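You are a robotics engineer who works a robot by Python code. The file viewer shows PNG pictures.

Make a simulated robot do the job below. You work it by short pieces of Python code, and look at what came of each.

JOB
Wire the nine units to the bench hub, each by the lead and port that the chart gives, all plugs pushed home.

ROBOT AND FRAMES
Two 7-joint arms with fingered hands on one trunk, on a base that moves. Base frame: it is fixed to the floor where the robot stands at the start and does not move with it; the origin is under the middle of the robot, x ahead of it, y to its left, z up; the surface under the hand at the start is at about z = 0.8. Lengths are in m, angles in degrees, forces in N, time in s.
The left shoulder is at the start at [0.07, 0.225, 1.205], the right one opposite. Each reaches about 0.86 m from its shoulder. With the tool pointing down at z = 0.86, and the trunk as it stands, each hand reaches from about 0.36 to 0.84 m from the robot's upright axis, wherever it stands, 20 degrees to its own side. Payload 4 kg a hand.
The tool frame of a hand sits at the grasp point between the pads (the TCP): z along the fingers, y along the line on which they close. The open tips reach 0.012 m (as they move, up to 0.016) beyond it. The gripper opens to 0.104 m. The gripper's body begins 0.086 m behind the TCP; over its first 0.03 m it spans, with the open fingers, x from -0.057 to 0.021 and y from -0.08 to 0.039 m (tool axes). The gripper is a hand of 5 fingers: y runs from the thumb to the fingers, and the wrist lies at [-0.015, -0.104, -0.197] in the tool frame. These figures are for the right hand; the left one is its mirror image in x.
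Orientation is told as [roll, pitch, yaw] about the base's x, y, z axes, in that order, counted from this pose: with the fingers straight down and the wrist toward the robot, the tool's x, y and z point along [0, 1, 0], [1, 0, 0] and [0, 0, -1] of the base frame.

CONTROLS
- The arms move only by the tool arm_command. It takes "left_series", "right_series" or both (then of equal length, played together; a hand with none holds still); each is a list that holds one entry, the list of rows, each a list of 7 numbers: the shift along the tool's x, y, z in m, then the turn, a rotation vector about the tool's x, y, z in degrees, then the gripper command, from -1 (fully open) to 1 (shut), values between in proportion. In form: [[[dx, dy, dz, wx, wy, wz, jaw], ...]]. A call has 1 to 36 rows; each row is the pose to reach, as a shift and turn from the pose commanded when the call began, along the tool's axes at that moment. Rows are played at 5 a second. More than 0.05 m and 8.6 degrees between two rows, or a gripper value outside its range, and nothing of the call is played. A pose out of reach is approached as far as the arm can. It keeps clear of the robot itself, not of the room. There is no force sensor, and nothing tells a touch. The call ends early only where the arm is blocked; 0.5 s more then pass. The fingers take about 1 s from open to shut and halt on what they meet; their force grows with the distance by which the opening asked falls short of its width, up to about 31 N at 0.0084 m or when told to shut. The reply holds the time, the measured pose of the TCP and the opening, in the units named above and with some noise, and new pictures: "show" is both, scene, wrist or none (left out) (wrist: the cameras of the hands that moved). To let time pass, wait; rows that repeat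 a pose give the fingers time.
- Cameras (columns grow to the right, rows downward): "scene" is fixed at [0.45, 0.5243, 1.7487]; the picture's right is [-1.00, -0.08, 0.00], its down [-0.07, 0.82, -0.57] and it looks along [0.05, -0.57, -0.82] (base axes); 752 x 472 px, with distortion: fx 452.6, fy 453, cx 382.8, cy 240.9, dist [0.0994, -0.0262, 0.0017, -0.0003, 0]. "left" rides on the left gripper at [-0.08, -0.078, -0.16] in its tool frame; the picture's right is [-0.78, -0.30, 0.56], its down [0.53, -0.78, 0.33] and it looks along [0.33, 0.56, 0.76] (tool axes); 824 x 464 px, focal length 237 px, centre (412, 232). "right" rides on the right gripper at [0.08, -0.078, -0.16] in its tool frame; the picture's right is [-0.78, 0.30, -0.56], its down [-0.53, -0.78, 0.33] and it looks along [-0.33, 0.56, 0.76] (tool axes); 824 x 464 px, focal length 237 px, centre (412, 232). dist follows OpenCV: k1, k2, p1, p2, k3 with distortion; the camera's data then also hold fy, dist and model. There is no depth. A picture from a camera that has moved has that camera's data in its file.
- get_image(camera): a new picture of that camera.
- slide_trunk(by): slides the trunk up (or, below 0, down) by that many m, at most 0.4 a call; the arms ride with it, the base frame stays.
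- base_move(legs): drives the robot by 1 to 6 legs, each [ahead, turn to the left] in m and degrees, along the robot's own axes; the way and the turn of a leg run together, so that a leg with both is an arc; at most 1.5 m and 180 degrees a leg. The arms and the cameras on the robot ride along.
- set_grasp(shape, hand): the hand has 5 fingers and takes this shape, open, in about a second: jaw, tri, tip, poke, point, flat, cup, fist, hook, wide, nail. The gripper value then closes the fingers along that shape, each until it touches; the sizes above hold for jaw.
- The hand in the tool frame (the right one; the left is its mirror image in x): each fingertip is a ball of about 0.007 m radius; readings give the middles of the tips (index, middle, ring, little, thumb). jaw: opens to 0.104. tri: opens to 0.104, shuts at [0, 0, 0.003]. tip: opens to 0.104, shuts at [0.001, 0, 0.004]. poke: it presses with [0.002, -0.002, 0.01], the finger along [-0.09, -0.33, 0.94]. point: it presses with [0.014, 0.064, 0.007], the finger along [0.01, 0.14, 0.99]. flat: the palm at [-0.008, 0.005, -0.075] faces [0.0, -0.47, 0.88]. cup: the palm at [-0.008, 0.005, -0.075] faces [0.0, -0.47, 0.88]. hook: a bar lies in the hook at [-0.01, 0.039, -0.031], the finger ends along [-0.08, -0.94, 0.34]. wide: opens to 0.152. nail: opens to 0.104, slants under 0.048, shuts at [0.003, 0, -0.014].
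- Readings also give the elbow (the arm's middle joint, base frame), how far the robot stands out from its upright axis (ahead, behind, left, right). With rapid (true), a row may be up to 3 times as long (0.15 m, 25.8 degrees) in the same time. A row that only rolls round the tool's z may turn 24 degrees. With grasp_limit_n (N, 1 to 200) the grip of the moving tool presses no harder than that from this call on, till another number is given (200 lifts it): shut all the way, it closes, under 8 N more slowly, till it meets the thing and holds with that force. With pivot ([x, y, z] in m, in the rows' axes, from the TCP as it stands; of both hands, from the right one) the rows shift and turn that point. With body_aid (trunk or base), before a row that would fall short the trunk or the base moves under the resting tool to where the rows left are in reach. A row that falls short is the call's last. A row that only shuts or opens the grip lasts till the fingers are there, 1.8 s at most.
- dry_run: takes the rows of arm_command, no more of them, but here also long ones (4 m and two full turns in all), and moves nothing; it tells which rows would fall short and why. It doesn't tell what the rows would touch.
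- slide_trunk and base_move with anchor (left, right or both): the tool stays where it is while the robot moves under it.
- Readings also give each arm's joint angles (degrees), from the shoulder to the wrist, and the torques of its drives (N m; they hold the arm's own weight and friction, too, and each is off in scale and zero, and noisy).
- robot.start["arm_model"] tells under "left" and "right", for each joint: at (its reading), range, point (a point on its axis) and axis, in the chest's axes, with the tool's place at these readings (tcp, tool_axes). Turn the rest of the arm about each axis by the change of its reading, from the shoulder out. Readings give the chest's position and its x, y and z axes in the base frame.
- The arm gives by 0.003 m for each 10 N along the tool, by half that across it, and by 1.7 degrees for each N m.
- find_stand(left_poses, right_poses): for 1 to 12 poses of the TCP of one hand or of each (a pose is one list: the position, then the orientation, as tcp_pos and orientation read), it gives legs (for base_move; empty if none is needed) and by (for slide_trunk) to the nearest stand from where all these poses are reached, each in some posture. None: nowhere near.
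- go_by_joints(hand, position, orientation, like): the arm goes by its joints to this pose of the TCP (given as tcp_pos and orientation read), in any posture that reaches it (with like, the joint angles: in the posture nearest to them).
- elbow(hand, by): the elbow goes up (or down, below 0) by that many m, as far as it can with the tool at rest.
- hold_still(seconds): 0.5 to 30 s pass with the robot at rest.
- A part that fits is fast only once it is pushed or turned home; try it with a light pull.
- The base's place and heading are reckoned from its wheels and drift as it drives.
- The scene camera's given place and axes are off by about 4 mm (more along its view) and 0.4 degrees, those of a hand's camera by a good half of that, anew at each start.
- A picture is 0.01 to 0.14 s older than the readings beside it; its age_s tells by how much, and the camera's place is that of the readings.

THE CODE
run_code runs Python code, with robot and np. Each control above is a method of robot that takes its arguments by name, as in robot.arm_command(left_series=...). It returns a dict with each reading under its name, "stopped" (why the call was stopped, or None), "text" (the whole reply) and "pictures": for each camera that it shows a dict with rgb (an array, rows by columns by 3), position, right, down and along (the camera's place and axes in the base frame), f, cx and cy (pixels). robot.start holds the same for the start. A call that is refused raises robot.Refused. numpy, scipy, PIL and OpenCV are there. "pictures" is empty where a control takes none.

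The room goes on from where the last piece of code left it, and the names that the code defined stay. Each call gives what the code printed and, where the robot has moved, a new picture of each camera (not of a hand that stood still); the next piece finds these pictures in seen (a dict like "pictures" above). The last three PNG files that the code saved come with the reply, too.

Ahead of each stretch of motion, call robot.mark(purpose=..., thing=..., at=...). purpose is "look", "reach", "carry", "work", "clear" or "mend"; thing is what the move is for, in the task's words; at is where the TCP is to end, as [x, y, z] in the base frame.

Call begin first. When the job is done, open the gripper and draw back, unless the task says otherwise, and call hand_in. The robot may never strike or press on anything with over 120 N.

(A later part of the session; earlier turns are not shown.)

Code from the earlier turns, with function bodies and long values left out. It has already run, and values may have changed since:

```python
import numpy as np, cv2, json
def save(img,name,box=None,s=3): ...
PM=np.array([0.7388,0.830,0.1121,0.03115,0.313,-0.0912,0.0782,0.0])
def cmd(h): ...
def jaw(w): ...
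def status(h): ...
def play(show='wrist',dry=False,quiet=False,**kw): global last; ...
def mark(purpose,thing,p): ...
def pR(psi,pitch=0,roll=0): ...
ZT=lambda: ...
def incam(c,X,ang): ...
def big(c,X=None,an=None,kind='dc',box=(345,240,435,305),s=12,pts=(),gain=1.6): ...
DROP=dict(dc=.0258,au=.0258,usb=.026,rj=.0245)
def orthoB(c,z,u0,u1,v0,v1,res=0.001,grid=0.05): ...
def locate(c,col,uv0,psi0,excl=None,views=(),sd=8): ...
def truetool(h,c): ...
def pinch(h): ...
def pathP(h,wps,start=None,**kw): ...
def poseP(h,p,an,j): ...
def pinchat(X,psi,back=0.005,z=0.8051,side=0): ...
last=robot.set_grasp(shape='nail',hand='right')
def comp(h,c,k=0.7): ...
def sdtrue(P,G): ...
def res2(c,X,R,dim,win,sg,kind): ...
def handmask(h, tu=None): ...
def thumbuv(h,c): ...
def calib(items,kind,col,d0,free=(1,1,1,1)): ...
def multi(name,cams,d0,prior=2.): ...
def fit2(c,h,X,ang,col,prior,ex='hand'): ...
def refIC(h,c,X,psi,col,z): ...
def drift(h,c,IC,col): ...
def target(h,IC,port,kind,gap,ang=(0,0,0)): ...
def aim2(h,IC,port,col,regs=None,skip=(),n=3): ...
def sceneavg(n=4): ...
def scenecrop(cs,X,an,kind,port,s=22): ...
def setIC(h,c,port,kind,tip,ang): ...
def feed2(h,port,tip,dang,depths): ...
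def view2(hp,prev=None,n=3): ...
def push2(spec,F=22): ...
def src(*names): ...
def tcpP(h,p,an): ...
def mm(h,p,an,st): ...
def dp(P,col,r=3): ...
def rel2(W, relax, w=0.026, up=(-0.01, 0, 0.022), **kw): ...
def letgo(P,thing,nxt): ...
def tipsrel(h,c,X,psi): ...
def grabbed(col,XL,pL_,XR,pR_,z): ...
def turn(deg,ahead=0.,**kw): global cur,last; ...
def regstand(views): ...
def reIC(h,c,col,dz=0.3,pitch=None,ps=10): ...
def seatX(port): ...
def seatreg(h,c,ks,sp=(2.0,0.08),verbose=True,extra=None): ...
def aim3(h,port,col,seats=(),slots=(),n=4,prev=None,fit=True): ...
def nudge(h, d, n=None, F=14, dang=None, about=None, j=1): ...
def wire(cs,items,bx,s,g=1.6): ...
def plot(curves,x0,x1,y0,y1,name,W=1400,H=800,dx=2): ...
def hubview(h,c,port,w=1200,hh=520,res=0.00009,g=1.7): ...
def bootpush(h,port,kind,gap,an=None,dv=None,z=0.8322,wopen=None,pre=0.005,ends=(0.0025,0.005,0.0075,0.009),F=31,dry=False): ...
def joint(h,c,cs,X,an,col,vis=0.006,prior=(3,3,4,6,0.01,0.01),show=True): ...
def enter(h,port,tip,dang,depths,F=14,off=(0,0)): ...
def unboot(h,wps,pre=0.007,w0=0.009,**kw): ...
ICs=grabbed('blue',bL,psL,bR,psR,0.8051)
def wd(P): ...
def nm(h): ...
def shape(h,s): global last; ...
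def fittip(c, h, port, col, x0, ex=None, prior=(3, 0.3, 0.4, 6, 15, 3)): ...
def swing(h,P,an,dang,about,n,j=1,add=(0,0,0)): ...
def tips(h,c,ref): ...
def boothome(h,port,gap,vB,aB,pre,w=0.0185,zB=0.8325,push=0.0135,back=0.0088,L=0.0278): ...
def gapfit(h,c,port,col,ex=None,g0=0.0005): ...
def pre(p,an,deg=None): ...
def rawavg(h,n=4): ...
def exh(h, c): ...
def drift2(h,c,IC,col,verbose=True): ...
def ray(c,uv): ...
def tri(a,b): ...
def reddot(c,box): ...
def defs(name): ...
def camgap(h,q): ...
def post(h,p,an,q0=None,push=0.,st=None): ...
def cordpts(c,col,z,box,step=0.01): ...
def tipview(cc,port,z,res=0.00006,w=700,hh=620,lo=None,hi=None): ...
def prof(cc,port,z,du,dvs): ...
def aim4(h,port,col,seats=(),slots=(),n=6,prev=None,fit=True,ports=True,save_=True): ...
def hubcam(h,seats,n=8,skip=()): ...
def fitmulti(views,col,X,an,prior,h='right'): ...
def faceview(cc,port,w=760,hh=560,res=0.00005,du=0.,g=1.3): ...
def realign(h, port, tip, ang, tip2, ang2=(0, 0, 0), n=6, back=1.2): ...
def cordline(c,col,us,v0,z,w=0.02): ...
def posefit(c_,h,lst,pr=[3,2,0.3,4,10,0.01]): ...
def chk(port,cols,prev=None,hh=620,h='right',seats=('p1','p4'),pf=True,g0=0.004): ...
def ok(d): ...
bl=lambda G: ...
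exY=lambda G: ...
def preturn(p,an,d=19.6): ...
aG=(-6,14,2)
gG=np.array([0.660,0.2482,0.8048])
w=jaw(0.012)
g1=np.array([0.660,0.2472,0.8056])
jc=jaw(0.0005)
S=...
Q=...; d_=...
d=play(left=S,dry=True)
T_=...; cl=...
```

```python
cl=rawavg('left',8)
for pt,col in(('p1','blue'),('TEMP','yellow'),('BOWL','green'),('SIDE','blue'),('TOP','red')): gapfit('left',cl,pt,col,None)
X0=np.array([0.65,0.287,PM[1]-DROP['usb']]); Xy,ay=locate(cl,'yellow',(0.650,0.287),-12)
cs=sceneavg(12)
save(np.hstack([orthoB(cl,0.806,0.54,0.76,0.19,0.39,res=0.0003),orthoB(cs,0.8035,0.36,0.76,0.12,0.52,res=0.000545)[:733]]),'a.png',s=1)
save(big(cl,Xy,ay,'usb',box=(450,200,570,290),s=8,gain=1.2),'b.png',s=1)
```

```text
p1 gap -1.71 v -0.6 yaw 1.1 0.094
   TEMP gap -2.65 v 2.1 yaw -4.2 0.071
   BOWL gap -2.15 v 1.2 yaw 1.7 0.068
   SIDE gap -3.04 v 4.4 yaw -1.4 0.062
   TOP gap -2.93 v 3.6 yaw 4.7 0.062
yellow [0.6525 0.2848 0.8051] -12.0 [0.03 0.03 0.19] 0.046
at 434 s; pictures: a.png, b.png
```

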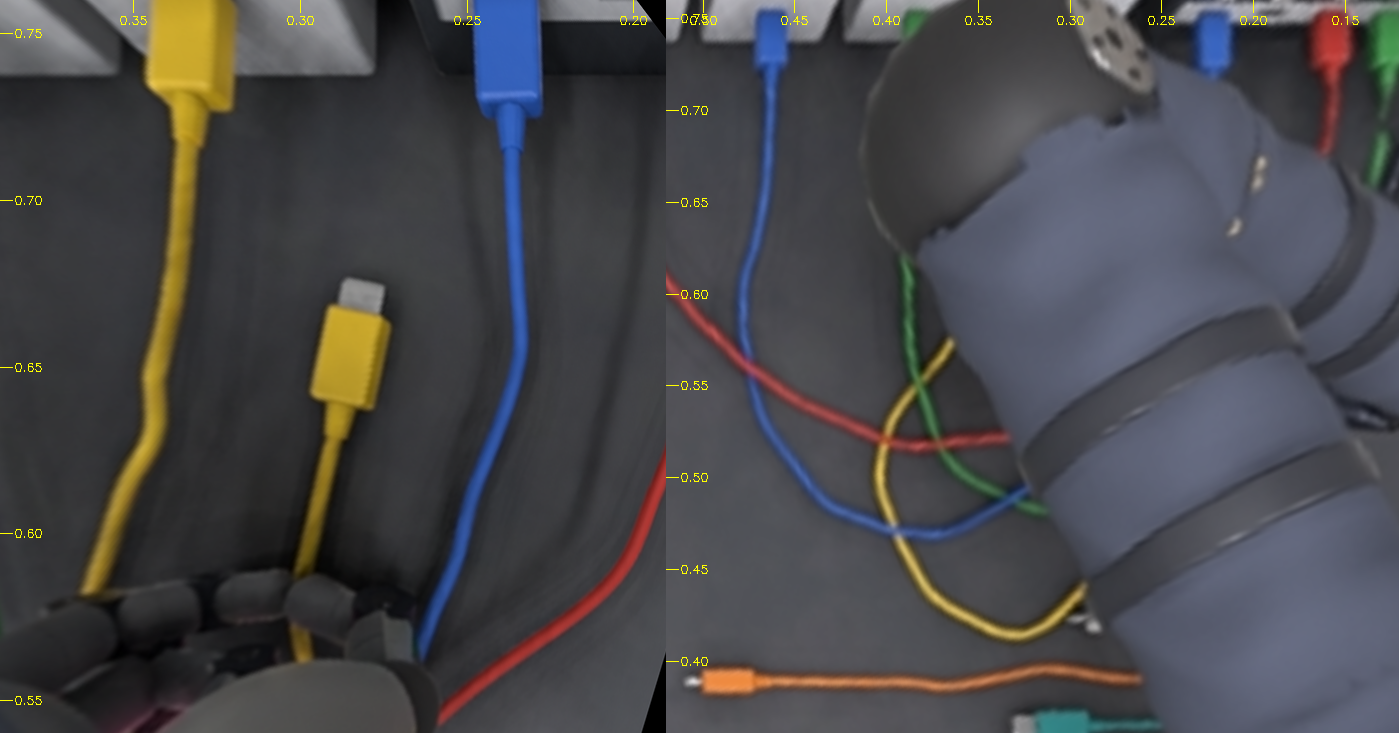

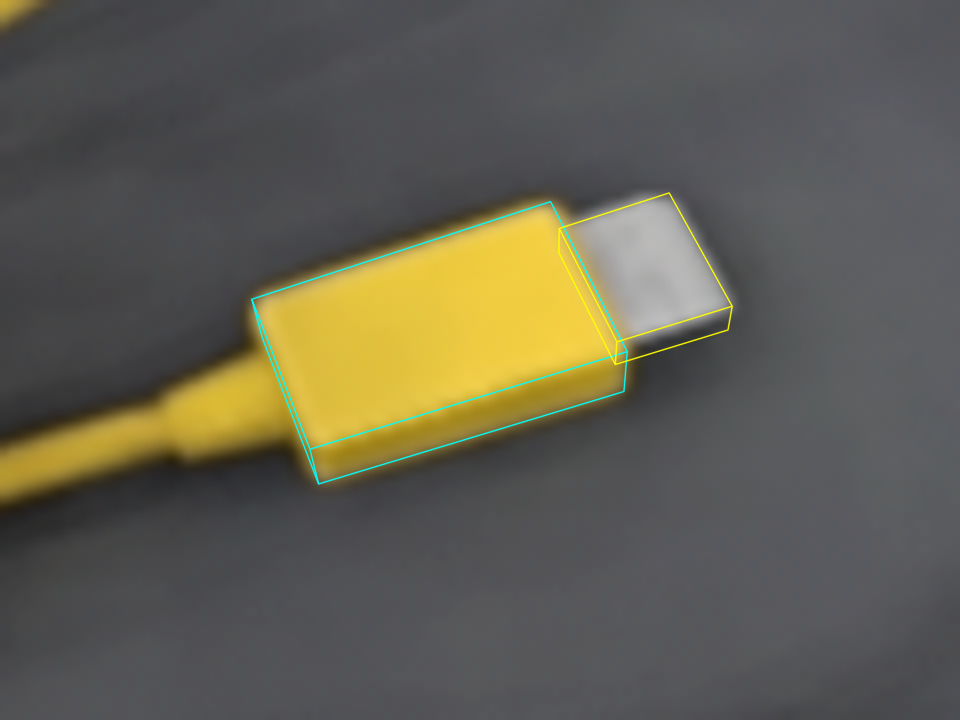

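```python
p0=pinch('left'); a0=(-4,14,2)
s0=poseP('left',p0-[0,0,0.003],a0,jc); s1=poseP('left',p0-[0,0,0.004],a0,jaw(0.009))
S=[s0,s1]+pathP('left',[(p0+[0.003,0,0.018],(-5,16,1.5),jaw(0.011)),((0.615,0.292,0.862),(-9,23,0.5),jaw(0.02)),((0.634,0.287,0.872),(-12,28,0),jaw(0.04))],start=s1,vp=0.02)
d=play(left=S,dry=True)
if ok(d):
    play(left=S,grasp_limit_n=7,show='none',quiet=True); shape('left','tip'); status('left'); print(np.round(pinch('left'),4))
    cl=rawavg('left',8); cl2=seatreg('left',cl,['p1','p3','BOWL','TEMP'],sp=(1.5,0.06)); print('true-cmd',np.round((truetool('left',cl2)[0]-cmd('left')[0])*1e3,1))
    Xy,ay=locate(cl2,'yellow',(0.651,0.284),-12)
    save(big(cl2,Xy,ay,'usb',box=(340,200,520,340),s=6,gain=1.2),'b.png',s=1)
```

```text
9 rows: every row is in reach
left fingertips at the last pose, as now bent (base frame): [[0.697, 0.075, 0.871], [0.667, 0.082, 0.901], [0.649, 0.09, 0.9], [0.638, 0.096, 0.9], [0.688, 0.064, 0.873]]
left t 437.1 stop None pos [0.638  0.2868 0.8582] ang [-11.7  27.9   0. ] err mm [-0.5  0.8  0. ] deg [0.  0.1 0.3] open 0.0972
   q [90.3, 43.3, -127.7, 121.3, -137.4, 96.2, 9.6] tq [14.04, 0.45, 6.43, 3.7, -0.58, 0.95, -0.08] idx [ 0.1 57.4  2.4] thumb [ -0.8 -58.    2.1] chest z 1.2044
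[0.6419 0.2853 0.856 ]
   p1 [-0.4 -0.2  0. ] 1.8 0.043
   p3 [1.2 0.1 0. ] 0.5 0.056
   BOWL [-0.2  0.1  0. ] -0.3 0.045
   TEMP [0.2 1.6 0. ] -4.7 0.041
seatreg shift [ 0.  -0.3 -0.9] [0.03 0.01 0.06] sd [0.3 0.3 0.4] rms 0.59
true-cmd [-1.5  0.6 -1.2]
yellow [0.6543 0.2881 0.8051] 8.0 [0.07 0.06 0.31] 0.049
at 437 s; pictures: scene, left, b.png
```

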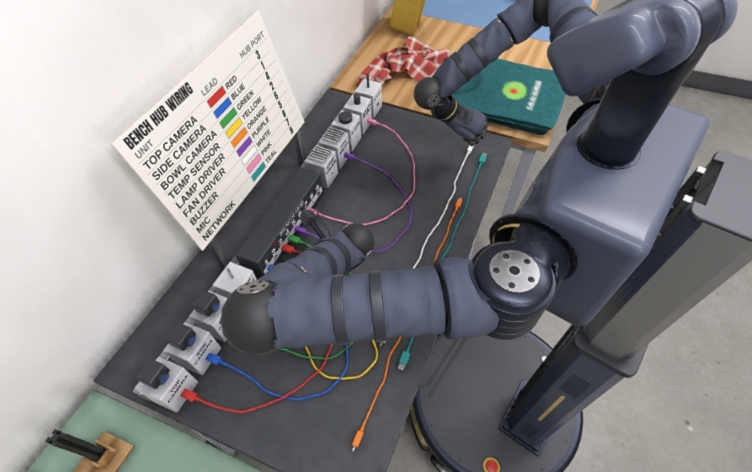

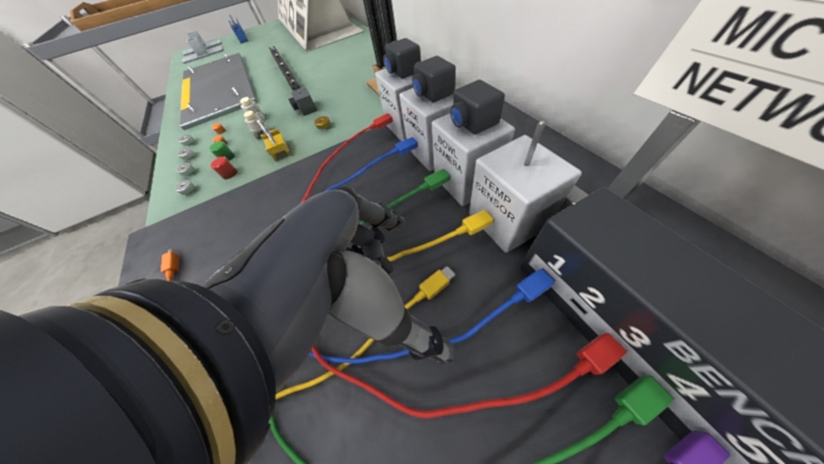

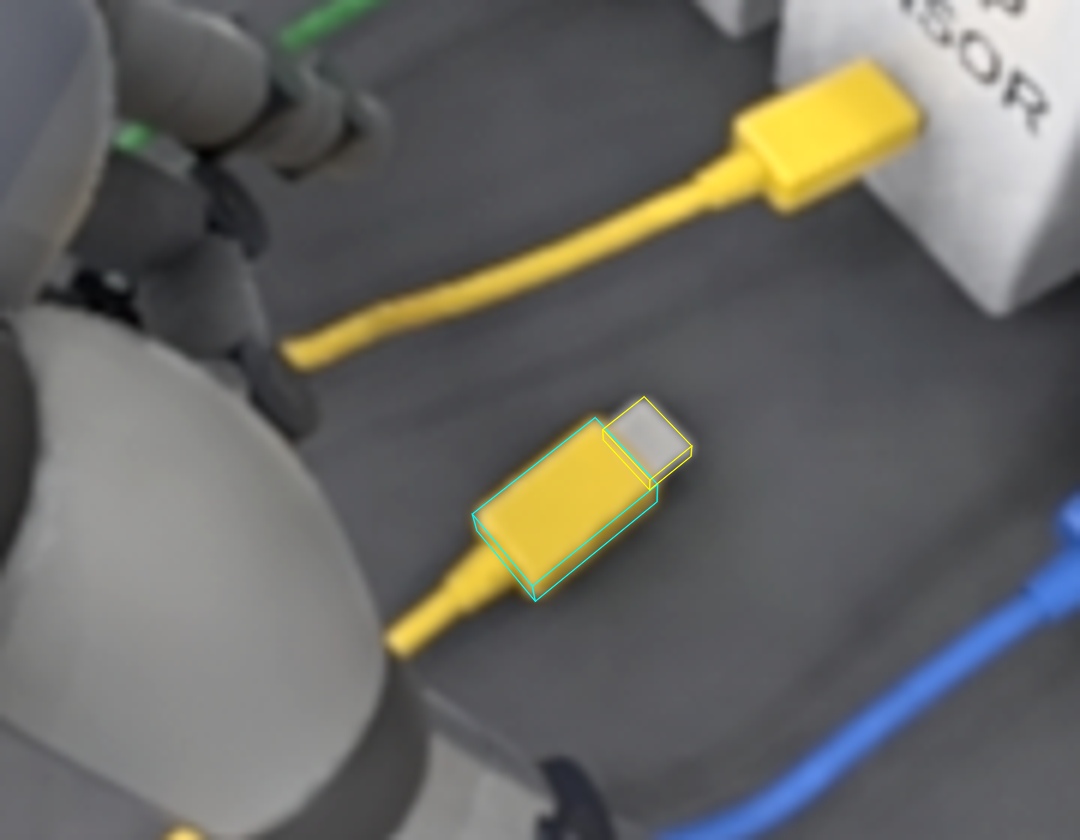

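```python
h='left'; aG=(7,28,0); g=pinchat(Xy,8,back=0.0070,z=0.8068)+comp(h,cl2); w=jaw(0.023); print(g)
S=pathP(h,[(g+[-0.004,0,0.028],(2,28,0),jaw(0.04)),(g+[-0.001,0,0.010],aG,w),(g,aG,w)],vp=0.014,va=5)
d=play(left=S,dry=True)
if ok(d):
    mark('reach','yellow lead plug',S[-1][0]); play(left=S,grasp_limit_n=7)
    cl=rawavg(h,8); cl2=seatreg(h,cl,['p1','p3','BOWL'],sp=(1.0,0.06),verbose=False); tips(h,cl2,Xy)
    X1,a1,sd,rms=fit2(cl2,h,Xy,(8,0,0),'yellow',[4,4,0.01,8,0.01,0.01],ex=exh(h,cl2)); print(np.round(X1,4),np.round(a1,1),rms); tipsrel(h,cl2,X1,a1[0])
    save(big(cl2,X1,a1,'usb',box=(370,220,500,330),s=8,gain=1.2),'b.png',s=1)
```

```text
[0.64845688 0.28669045 0.8068    ]
7 rows: every row is in reach
left fingertips at the last pose, as now bent (base frame): [[0.716, 0.123, 0.806], [0.672, 0.07, 0.846], [0.654, 0.07, 0.847], [0.64, 0.072, 0.846], [0.693, 0.01, 0.807]]
left t 441.3 stop None pos [0.6452 0.2853 0.8124] ang [ 7.1 27.9  0. ] err mm [ 0.1 -1.   3.4] deg [-0.   0.1  0.1] open 0.0284
   q [82.9, 35.3, -123.2, 106.8, -126.1, 99.0, 21.1] tq [13.21, 1.67, 6.01, 3.96, -0.03, -0.08, -0.16] idx [-1.2 16.8  3.4] thumb [ -0.7 -19.3   1.7] chest z 1.1995
Traceback (most recent call last):
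  File "code128", line 9, in fit2
    x,sd=gn(rs,x,n=7,eps=0.02,rob=1.0)
         ~~^^^^^^^^^^^^^^^^^^^^^^^^^^^
  File "code19", line 5, in gn
    r0=rs(x); J=np.array([(rs(x+eps*np.eye(len(x))[i])-r0)/eps for i in range(len(x))]).T
  File "code128", line 8, in <lambda>
    rs=lambda x:np.r_[res2(c,*f(x),dim,w,SGC[h],kind)/0.1,x/prior]
                      ~~~~^^^^^^^^^^^^^^^^^^^^^^^^^^^
  File "code126", line 16, in res2
    G,f=win; M=layers2(c,X,R,dim,G,sg,kind); Pn=np.array([[0.7,-1,0,0,0,0,0],[0.8,0,-1,0,0,0,0],[0,0,0,0,1,0,0],[0,0,0,0,0.7,-1.5,0],[0,0,0,0,0,0,3]])*0.3
    ^^^
TypeError: cannot unpack non-iterable NoneType object
at 441 s; pictures: scene, left
```

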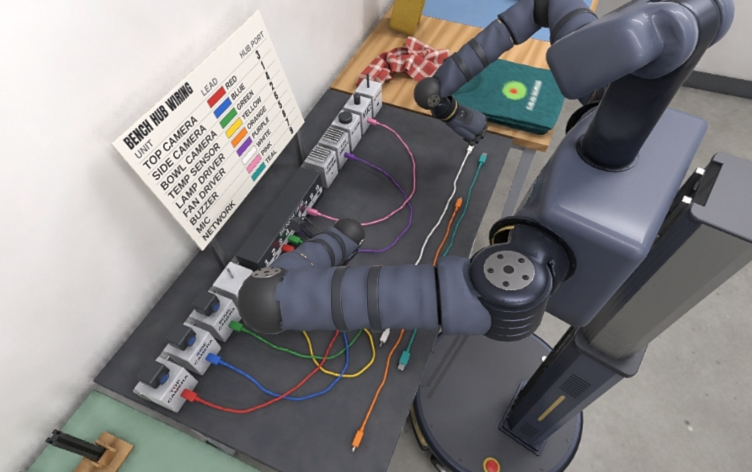

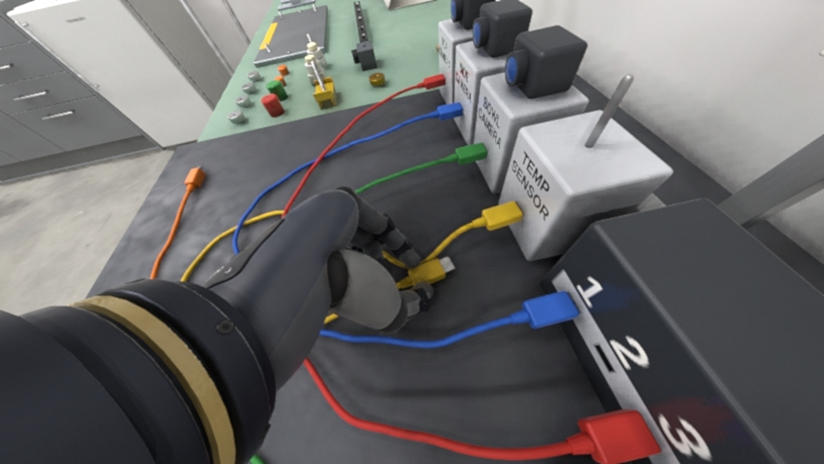

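```python
cl=rawavg(h,8); cl2=seatreg(h,cl,['p1','BOWL','SIDE'],sp=(1.0,0.06),verbose=True); T_=tips(h,cl2,Xy); status(h)
for pt,col in(('p1','blue'),('TEMP','yellow'),('BOWL','green')): gapfit('left',cl2,pt,col,None)
save(big(cl2,box=(360,185,550,335),s=7,gain=1.4,pts=T_),'b.png',s=1)
```

```text
p1 [-1.1 -0.7 -0. ] 1.5 0.041
   BOWL [-0.7 -0.7  0. ] 1.0 0.046
   SIDE [-0.   1.1  0. ] -1.6 0.055
seatreg shift [ 1.   0.8 -0.2] [-0.04 -0.01 -0.05] sd [0.3 0.3 0.4] rms 0.32
left tips [[-8.7, 15.1, 2.8], [-5.5, -20.8, 4.1]] true-cmd [-0.  -0.1  1.4] open 0.0284 force [1.1 0.8 4.4]
left t 441.3 stop None pos [0.6452 0.2853 0.8124] ang [ 7.1 27.9  0. ] err mm [ 0.1 -1.   3.4] deg [-0.   0.1  0.1] open 0.0284
   q [82.9, 35.3, -123.2, 106.8, -126.1, 99.0, 21.1] tq [13.21, 1.67, 6.01, 3.96, -0.03, -0.08, -0.16] idx [-1.2 16.8  3.4] thumb [ -0.7 -19.3   1.7] chest z 1.1995
   p1 gap 0.5 v -0.1 yaw 1.6 0.041
   TEMP gap 0.51 v -1.6 yaw 4.9 0.05
   BOWL gap 0.26 v -0.3 yaw 1.1 0.046
at 441 s; pictures: b.png
```

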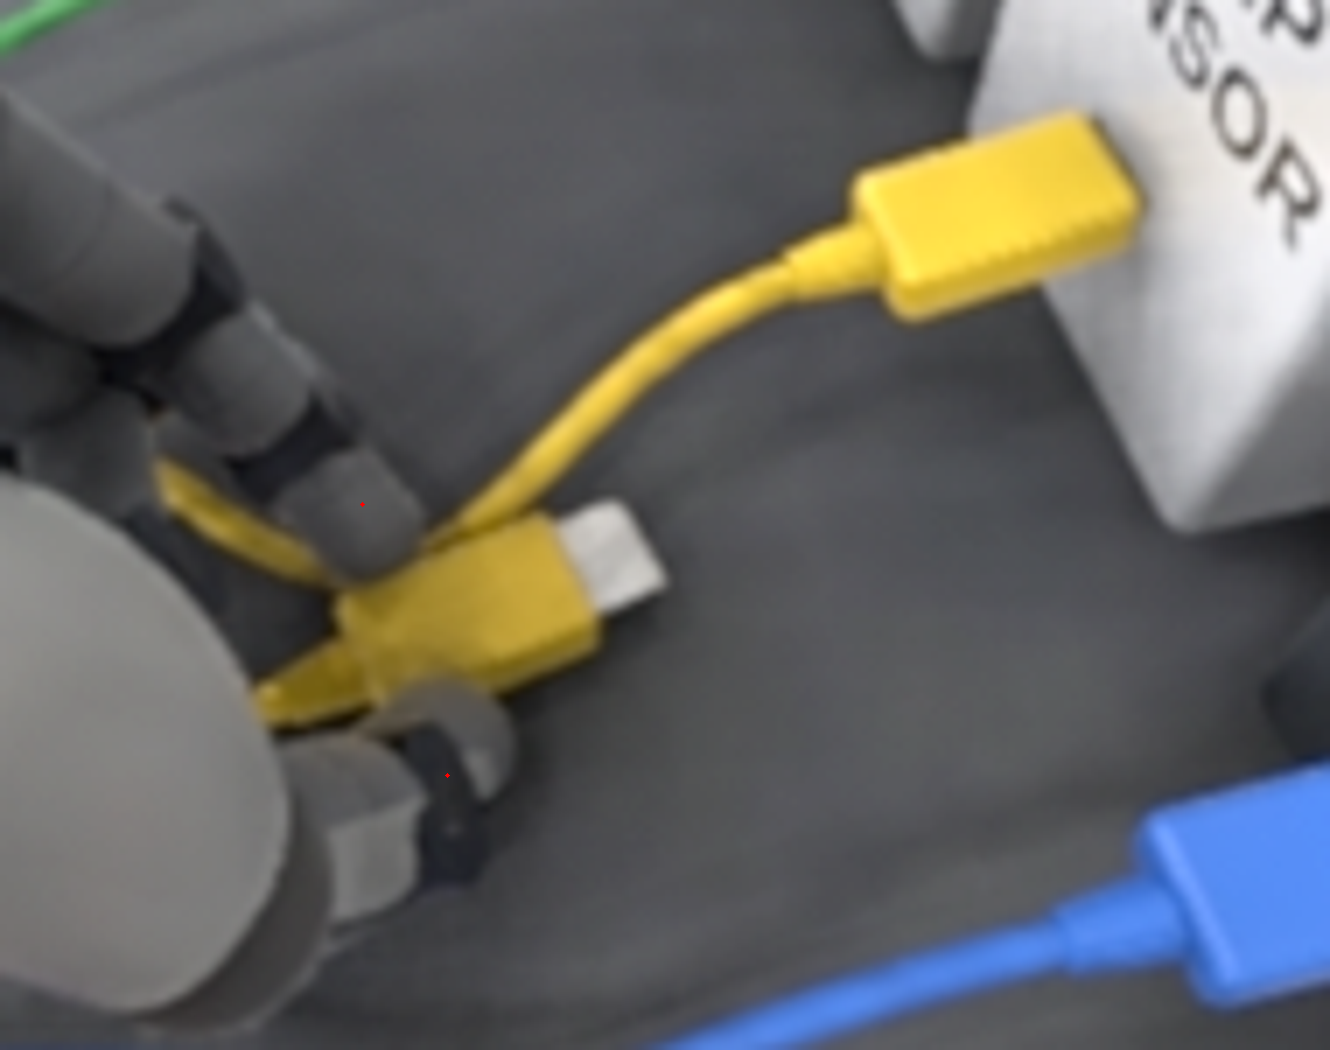

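```python
mark('mend','yellow cord under the index',g+[0,0,0.018])
S=[poseP(h,g+np.array(d_)*1e-3,aG,w) for d_ in((0,0.5,5),(0,1.5,11),(-0.5,2,17),(-1,2,20))]
play(left=S,grasp_limit_n=12)
cl=rawavg(h,8); cl2=seatreg(h,cl,['p1','BOWL','SIDE'],sp=(1.0,0.06),verbose=False); T_=tips(h,cl2,Xy)
for pt,col in(('p1','blue'),('TEMP','yellow'),('BOWL','green')): gapfit('left',cl2,pt,col,None)
save(big(cl2,box=(360,185,550,335),s=7,gain=1.4,pts=T_),'b.png',s=1)
```

```text
left t 442.9 stop None pos [0.643  0.2868 0.8292] ang [ 7.1 27.8  0. ] err mm [-1.1 -1.5  0.2] deg [-0.   0.2  0.1] open 0.0166
   q [84.9, 36.8, -122.6, 109.3, -125.0, 100.2, 20.4] tq [14.87, 1.83, 6.77, 2.61, -0.36, 1.07, 0.0] idx [-1.9 13.2  3.6] thumb [  0.1 -16.6   2.2] chest z 1.1995
left tips [[-8.4, 13.9, 20.6], [-7.1, -16.0, 20.9]] true-cmd [ 0.1  0.2 -1. ] open 0.0166 force [-0.1 -1.7 -0.4]
   p1 gap 0.51 v -0.0 yaw 1.6 0.039
   TEMP gap 0.52 v -1.3 yaw 3.7 0.044
   BOWL gap 0.3 v -0.4 yaw 0.4 0.045
at 443 s; pictures: scene, left, b.png
```

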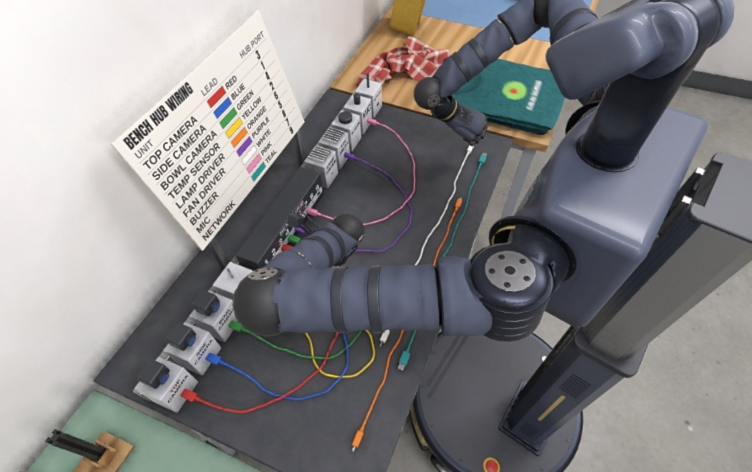

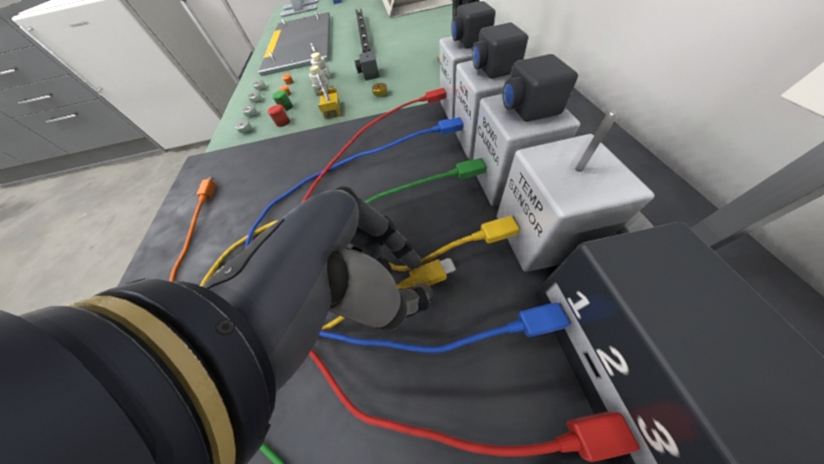

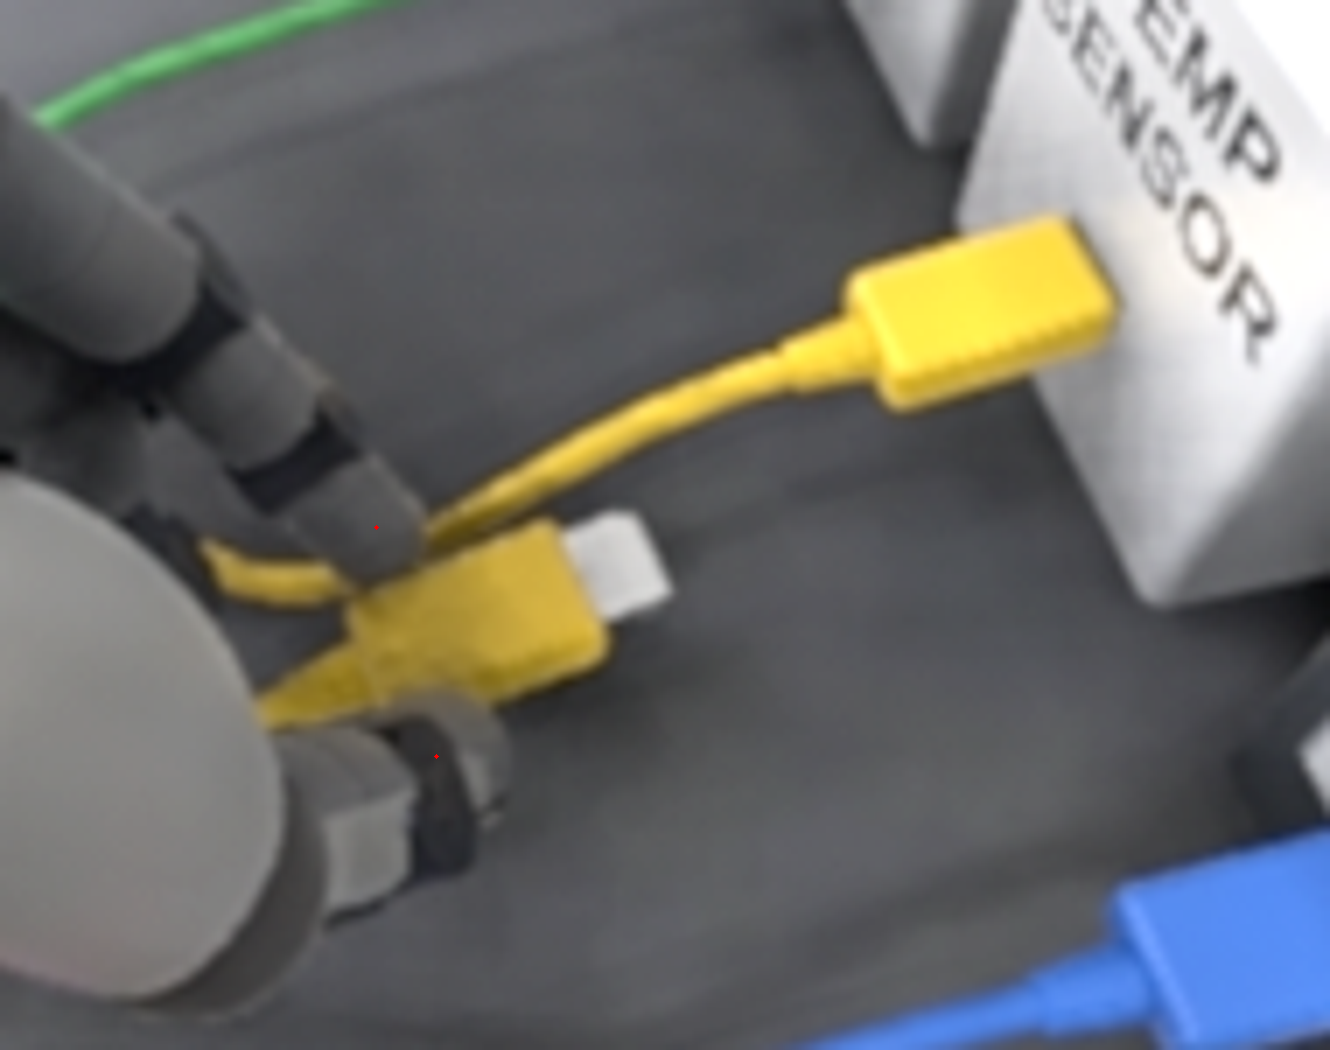

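```python
w3=jaw(0.034)
S=[poseP(h,g+np.array(d_)*1e-3,aG,j_) for d_,j_ in(((-0.5,1,14),w),((0,0,8),w),((0,0,4.2),w),((0,0,4.2),w3),((0,0,8),w3),((-0.5,0.5,15),w3),((-1,0.5,21),w3))]
play(left=S,grasp_limit_n=12)
cl=rawavg(h,8); cl2=seatreg(h,cl,['p1','BOWL','SIDE'],sp=(1.0,0.06),verbose=False); T_=tips(h,cl2,Xy)
for pt,col in(('p1','blue'),('TEMP','yellow'),('BOWL','green')): gapfit('left',cl2,pt,col,None)
save(big(cl2,box=(360,185,550,335),s=7,gain=1.4,pts=T_),'b.png',s=1)
```

```text
left t 445.0 stop None pos [0.6446 0.2865 0.8303] ang [ 6.9 27.9 -0.1] err mm [ 0.5 -0.3  0.3] deg [-0.1  0.1 -0.1] open 0.0349
   q [84.9, 36.8, -122.3, 109.5, -124.9, 100.5, 20.4] tq [16.2, 1.69, 7.54, 2.65, -0.32, 1.07, -0.15] idx [ 0.2 25.1  4.4] thumb [ -0.1 -24.5   4.5] chest z 1.1995
left tips [[-12.3, 24.7, 20.3], [-5.8, -24.5, 20.4]] true-cmd [-0.8  0.9 -0.6] open 0.0349 force [ 0.5 -0.7 -1.7]
   p1 gap 0.41 v -0.1 yaw 1.7 0.036
   TEMP gap 0.52 v -1.2 yaw 3.5 0.046
   BOWL gap 0.28 v -0.3 yaw 0.7 0.046
at 445 s; pictures: scene, left, b.png
```

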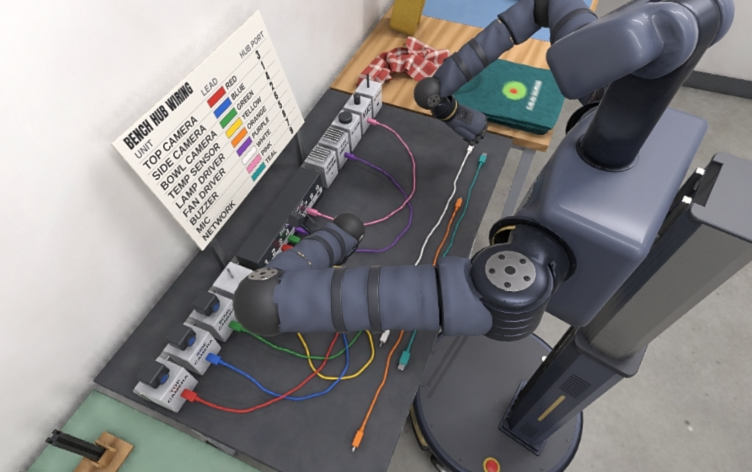

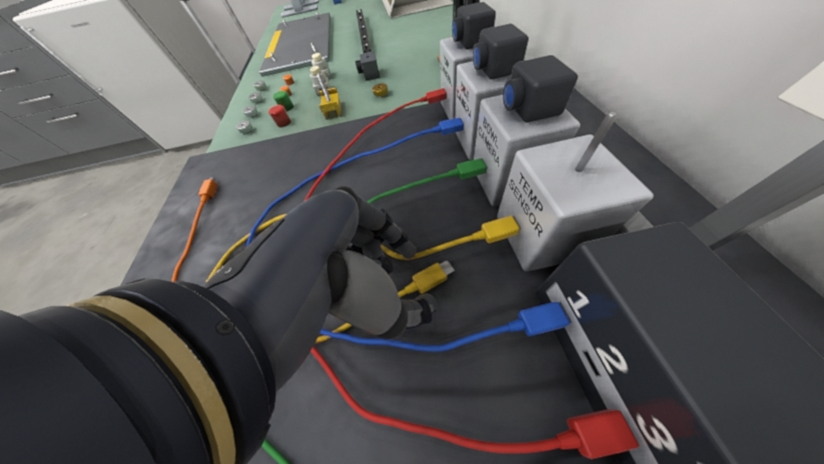

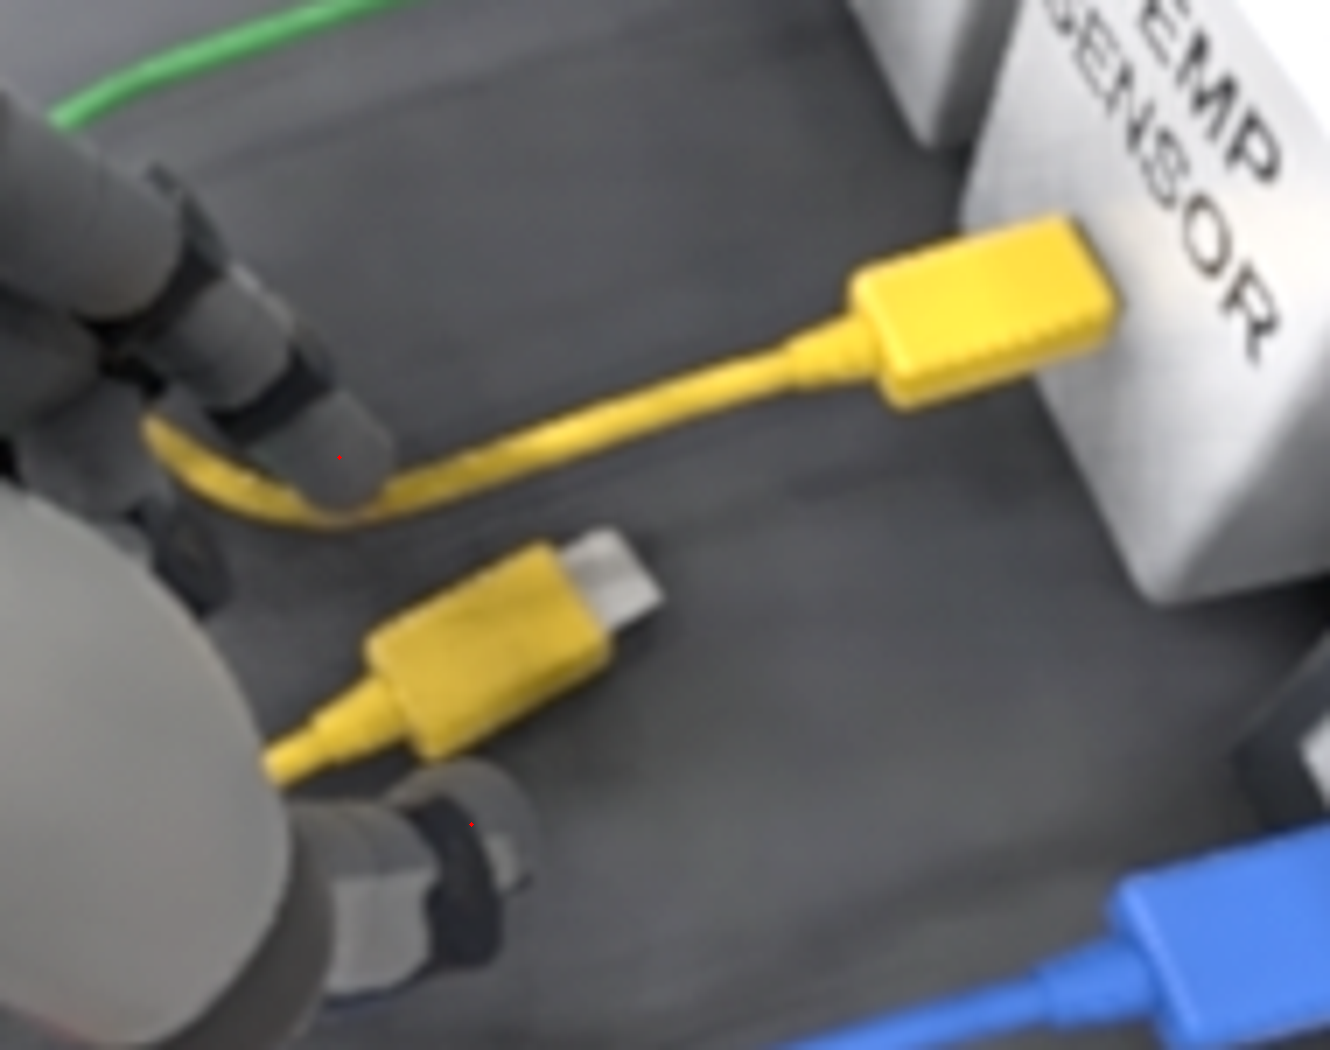

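```python
Xy,ay=locate(cl2,'yellow',(0.652,0.286),12,excl=exh(h,cl2))
for z in(0.8035,0.810,0.818): print(z,cordline(cl2,'yellow',[0.625,0.635,0.645,0.655,0.665,0.675],0.318,z,0.014))
cs=sceneavg(10)
save(np.hstack([orthoB(cl2,0.8035,0.58,0.74,0.22,0.38,res=0.0002),orthoB(cs,0.8035,0.36,0.76,0.12,0.52,res=0.0005)]),'a.png',s=1)
```

```text
yellow [0.6552 0.2913 0.8051] 17.1 [0.05 0.05 0.27] 0.054
0.8035 [(0.625, 0.3249, 71), (0.635, 0.318, 35), (0.645, 0.3158, 30), (0.655, 0.3179, 58), (0.665, 0.3195, 74), (0.675, 0.3209, 99)]
0.81 [(0.625, 0.3218, 74), (0.635, 0.3148, 39), (0.645, 0.3124, 30), (0.655, 0.3144, 58), (0.665, 0.3161, 76), (0.675, 0.3174, 97)]
0.818 [(0.625, 0.318, 76), (0.635, 0.311, 43), (0.645, 0.3082, 29), (0.655, 0.3102, 58), (0.665, 0.3119, 77), (0.675, 0.3132, 97)]
at 445 s; pictures: a.png
```

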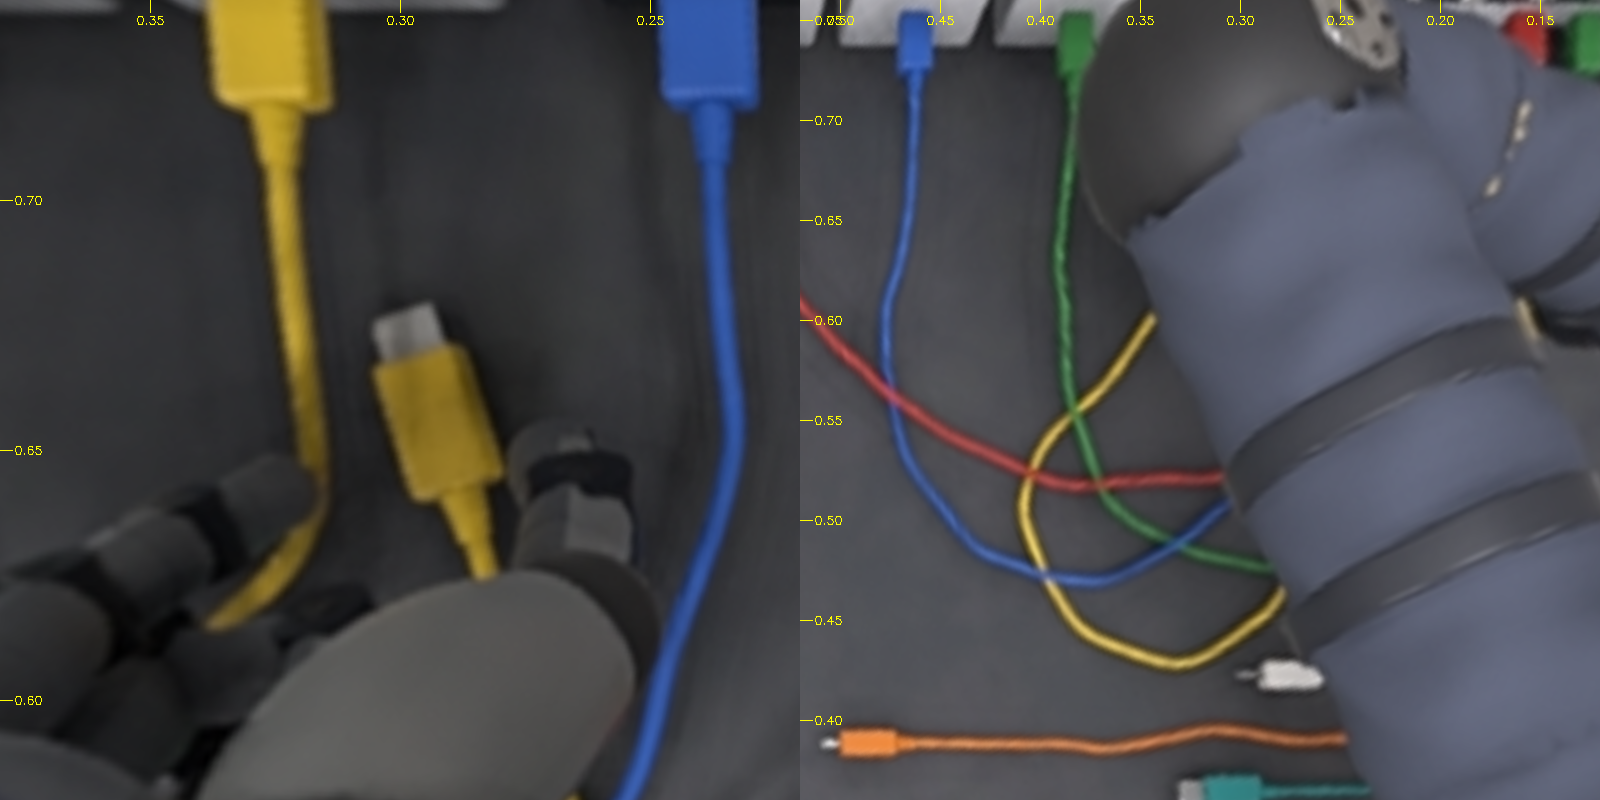

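```python
aG=(15,28,0); g=pinchat(Xy,17,back=0.0070,z=0.8068)+comp(h,cl2); w=jaw(0.0185); print(g)
sd_=pR(17)[:,1]
S=[poseP(h,g+[0,0,0.021]-0.002*sd_,(10,28,0),w),poseP(h,g+[0,0,0.021]-0.004*sd_,(13,28,0),w),poseP(h,g+[0,0,0.019]-0.005*sd_,aG,w),poseP(h,g+[0,0,0.014]-0.005*sd_,aG,w),poseP(h,g+[0,0,0.010]-0.0025*sd_,aG,w),poseP(h,g+[0,0,0.008]-0.0003*sd_,aG,w),poseP(h,g+[0,0,0.004],aG,w),poseP(h,g,aG,w)]
d=play(left=S,dry=True)
if ok(d):
    mark('reach','yellow lead plug',S[-1][0]); play(left=S,grasp_limit_n=14)
    cl=rawavg(h,8); cl2=seatreg(h,cl,['p1','BOWL','SIDE'],sp=(1.0,0.06),verbose=False); T_=tips(h,cl2,Xy)
    X1,a1,sd,rms=fit2(cl2,h,Xy,(17,0,0),'yellow',[4,4,0.01,8,0.01,0.01],ex=exh(h,cl2)); print(np.round(X1,4),np.round(a1,1),rms); tipsrel(h,cl2,X1,a1[0])
    save(big(cl2,X1,a1,'usb',box=(360,210,500,330),s=8,gain=1.4,pts=T_),'b.png',s=1)
```

```text
[0.64904261 0.28861366 0.8068    ]
8 rows: every row is in reach
left fingertips at the last pose, as now bent (base frame): [[0.707, 0.094, 0.805], [0.674, 0.067, 0.846], [0.655, 0.065, 0.846], [0.642, 0.065, 0.847], [0.703, 0.044, 0.806]]
left t 446.8 stop None pos [0.6452 0.2853 0.8127] ang [14.9 28.1 -0.2] err mm [-0.6 -2.4  3.7] deg [-0.2 -0.1 -0.1] open 0.0186
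   q [81.3, 34.2, -120.1, 102.9, -121.2, 101.2, 24.4] tq [13.1, 2.37, 5.23, 3.12, -0.08, 0.08, -0.32] idx [-0.8 15.7  4.2] thumb [ -1.8 -16.1   3.5] chest z 1.1997
left tips [[-12.1, 11.9, 3.0], [-3.4, -18.7, 4.2]] true-cmd [-1.2 -0.5  2.5] open 0.0186 force [-0.  -1.2  6.6]
[0.655  0.2912 0.8051] [17.9  0.  -0. ] 0.06297039193496128
left index [-7.7 15.   3. ] thumb [ -8.8 -16.8   4.2] force [-0.  -1.2  6.6]
at 447 s; pictures: scene, left, b.png
```

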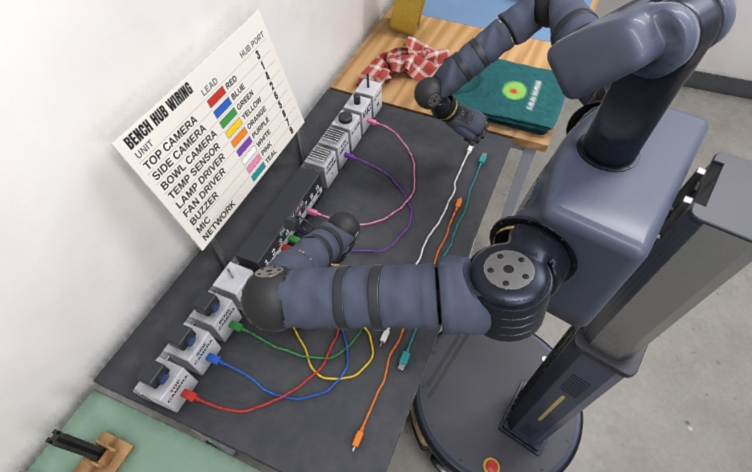

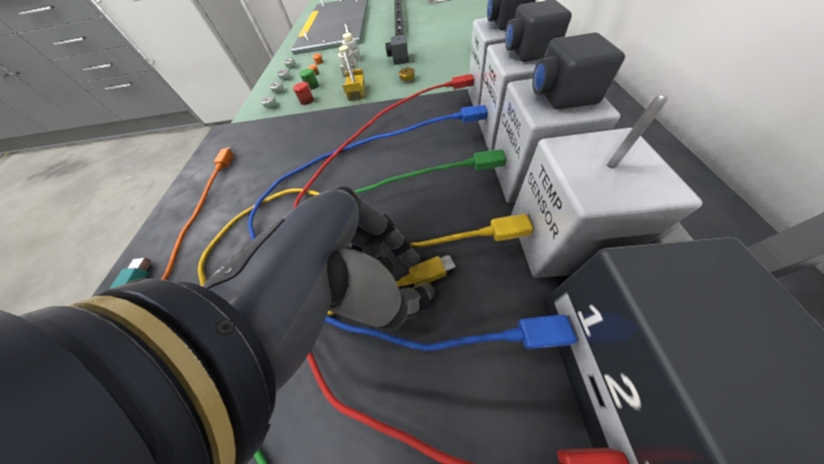

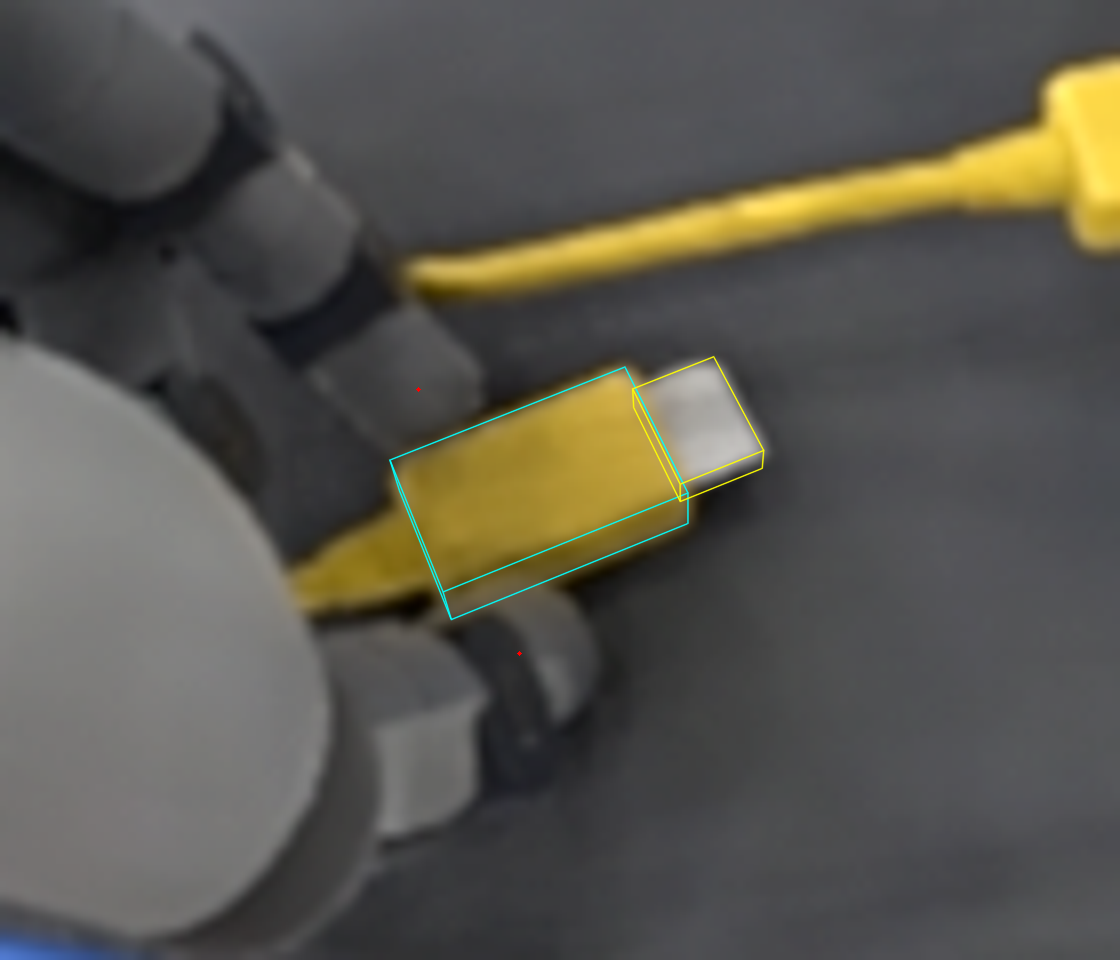

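```python
g2=g+[0,0,0.0022]
play(left=[poseP(h,g2,aG,w),poseP(h,g2,aG,1)],grasp_limit_n=7)
cl=rawavg(h,10); cl2=seatreg(h,cl,['p1','BOWL','SIDE'],sp=(1.0,0.06),verbose=False); T_=tips(h,cl2,Xy)
X1,a1,sd,rms=fit2(cl2,h,Xy,(17,0,0),'yellow',[4,4,0.01,8,0.01,0.01],ex=exh(h,cl2)); print(np.round(X1,4),np.round(a1,1),rms); tipsrel(h,cl2,X1,a1[0])
ICs[h]=incam(cl2,X1,a1); oRef=drift2(h,cl2,ICs[h],'yellow'); cRef=cl2
save(big(cl2,X1,a1,'usb',box=(360,210,500,330),s=8,gain=1.4,pts=T_),'b.png',s=1)
tL,taL=target(h,ICs[h],'p2','usb',0.006,ang=(0,0,0)); print(np.round(tL,4),np.round(taL,1))
```

```text
left t 447.7 stop None pos [0.6455 0.2853 0.8129] ang [14.9 27.9 -0.3] err mm [-0.3 -2.4  1.7] deg [-0.3  0.  -0.1] open 0.0134
   q [81.4, 34.2, -120.0, 103.0, -121.1, 101.2, 24.3] tq [13.64, 2.39, 5.97, 2.24, -0.11, 0.75, -0.1] idx [-0.9 13.1  4.3] thumb [ -0.2 -14.4   3.1] chest z 1.1991
left tips [[-11.1, 9.4, 3.1], [-5.2, -17.5, 3.9]] true-cmd [-1.  -0.5  0.4] open 0.0134 force [-0.4 -2.8  3.4]
[0.6555 0.29   0.8051] [19.2 -0.  -0. ] 0.06004185245545461
left index [-7.3 13.8  3.1] thumb [-10.6 -13.5   3.9] force [-0.4 -2.8  3.4]
   shift [-0. -0.  0.] turn [ 0. -0. -0.] [0.3 0.  0. ] 0.06
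   shift [-0.   0.   0.1] turn [ 0.8 -3.2 -0. ] [0.5 1.1 0. ] 0.058
   shift [-0.   0.   0.1] turn [ 0.8 -3.1 -0.6] [0.5 1.1 1. ] 0.058
[0.7014 0.2038 0.8355] [-4.3 27.8 -0.2]
at 448 s; pictures: scene, left, b.png
```

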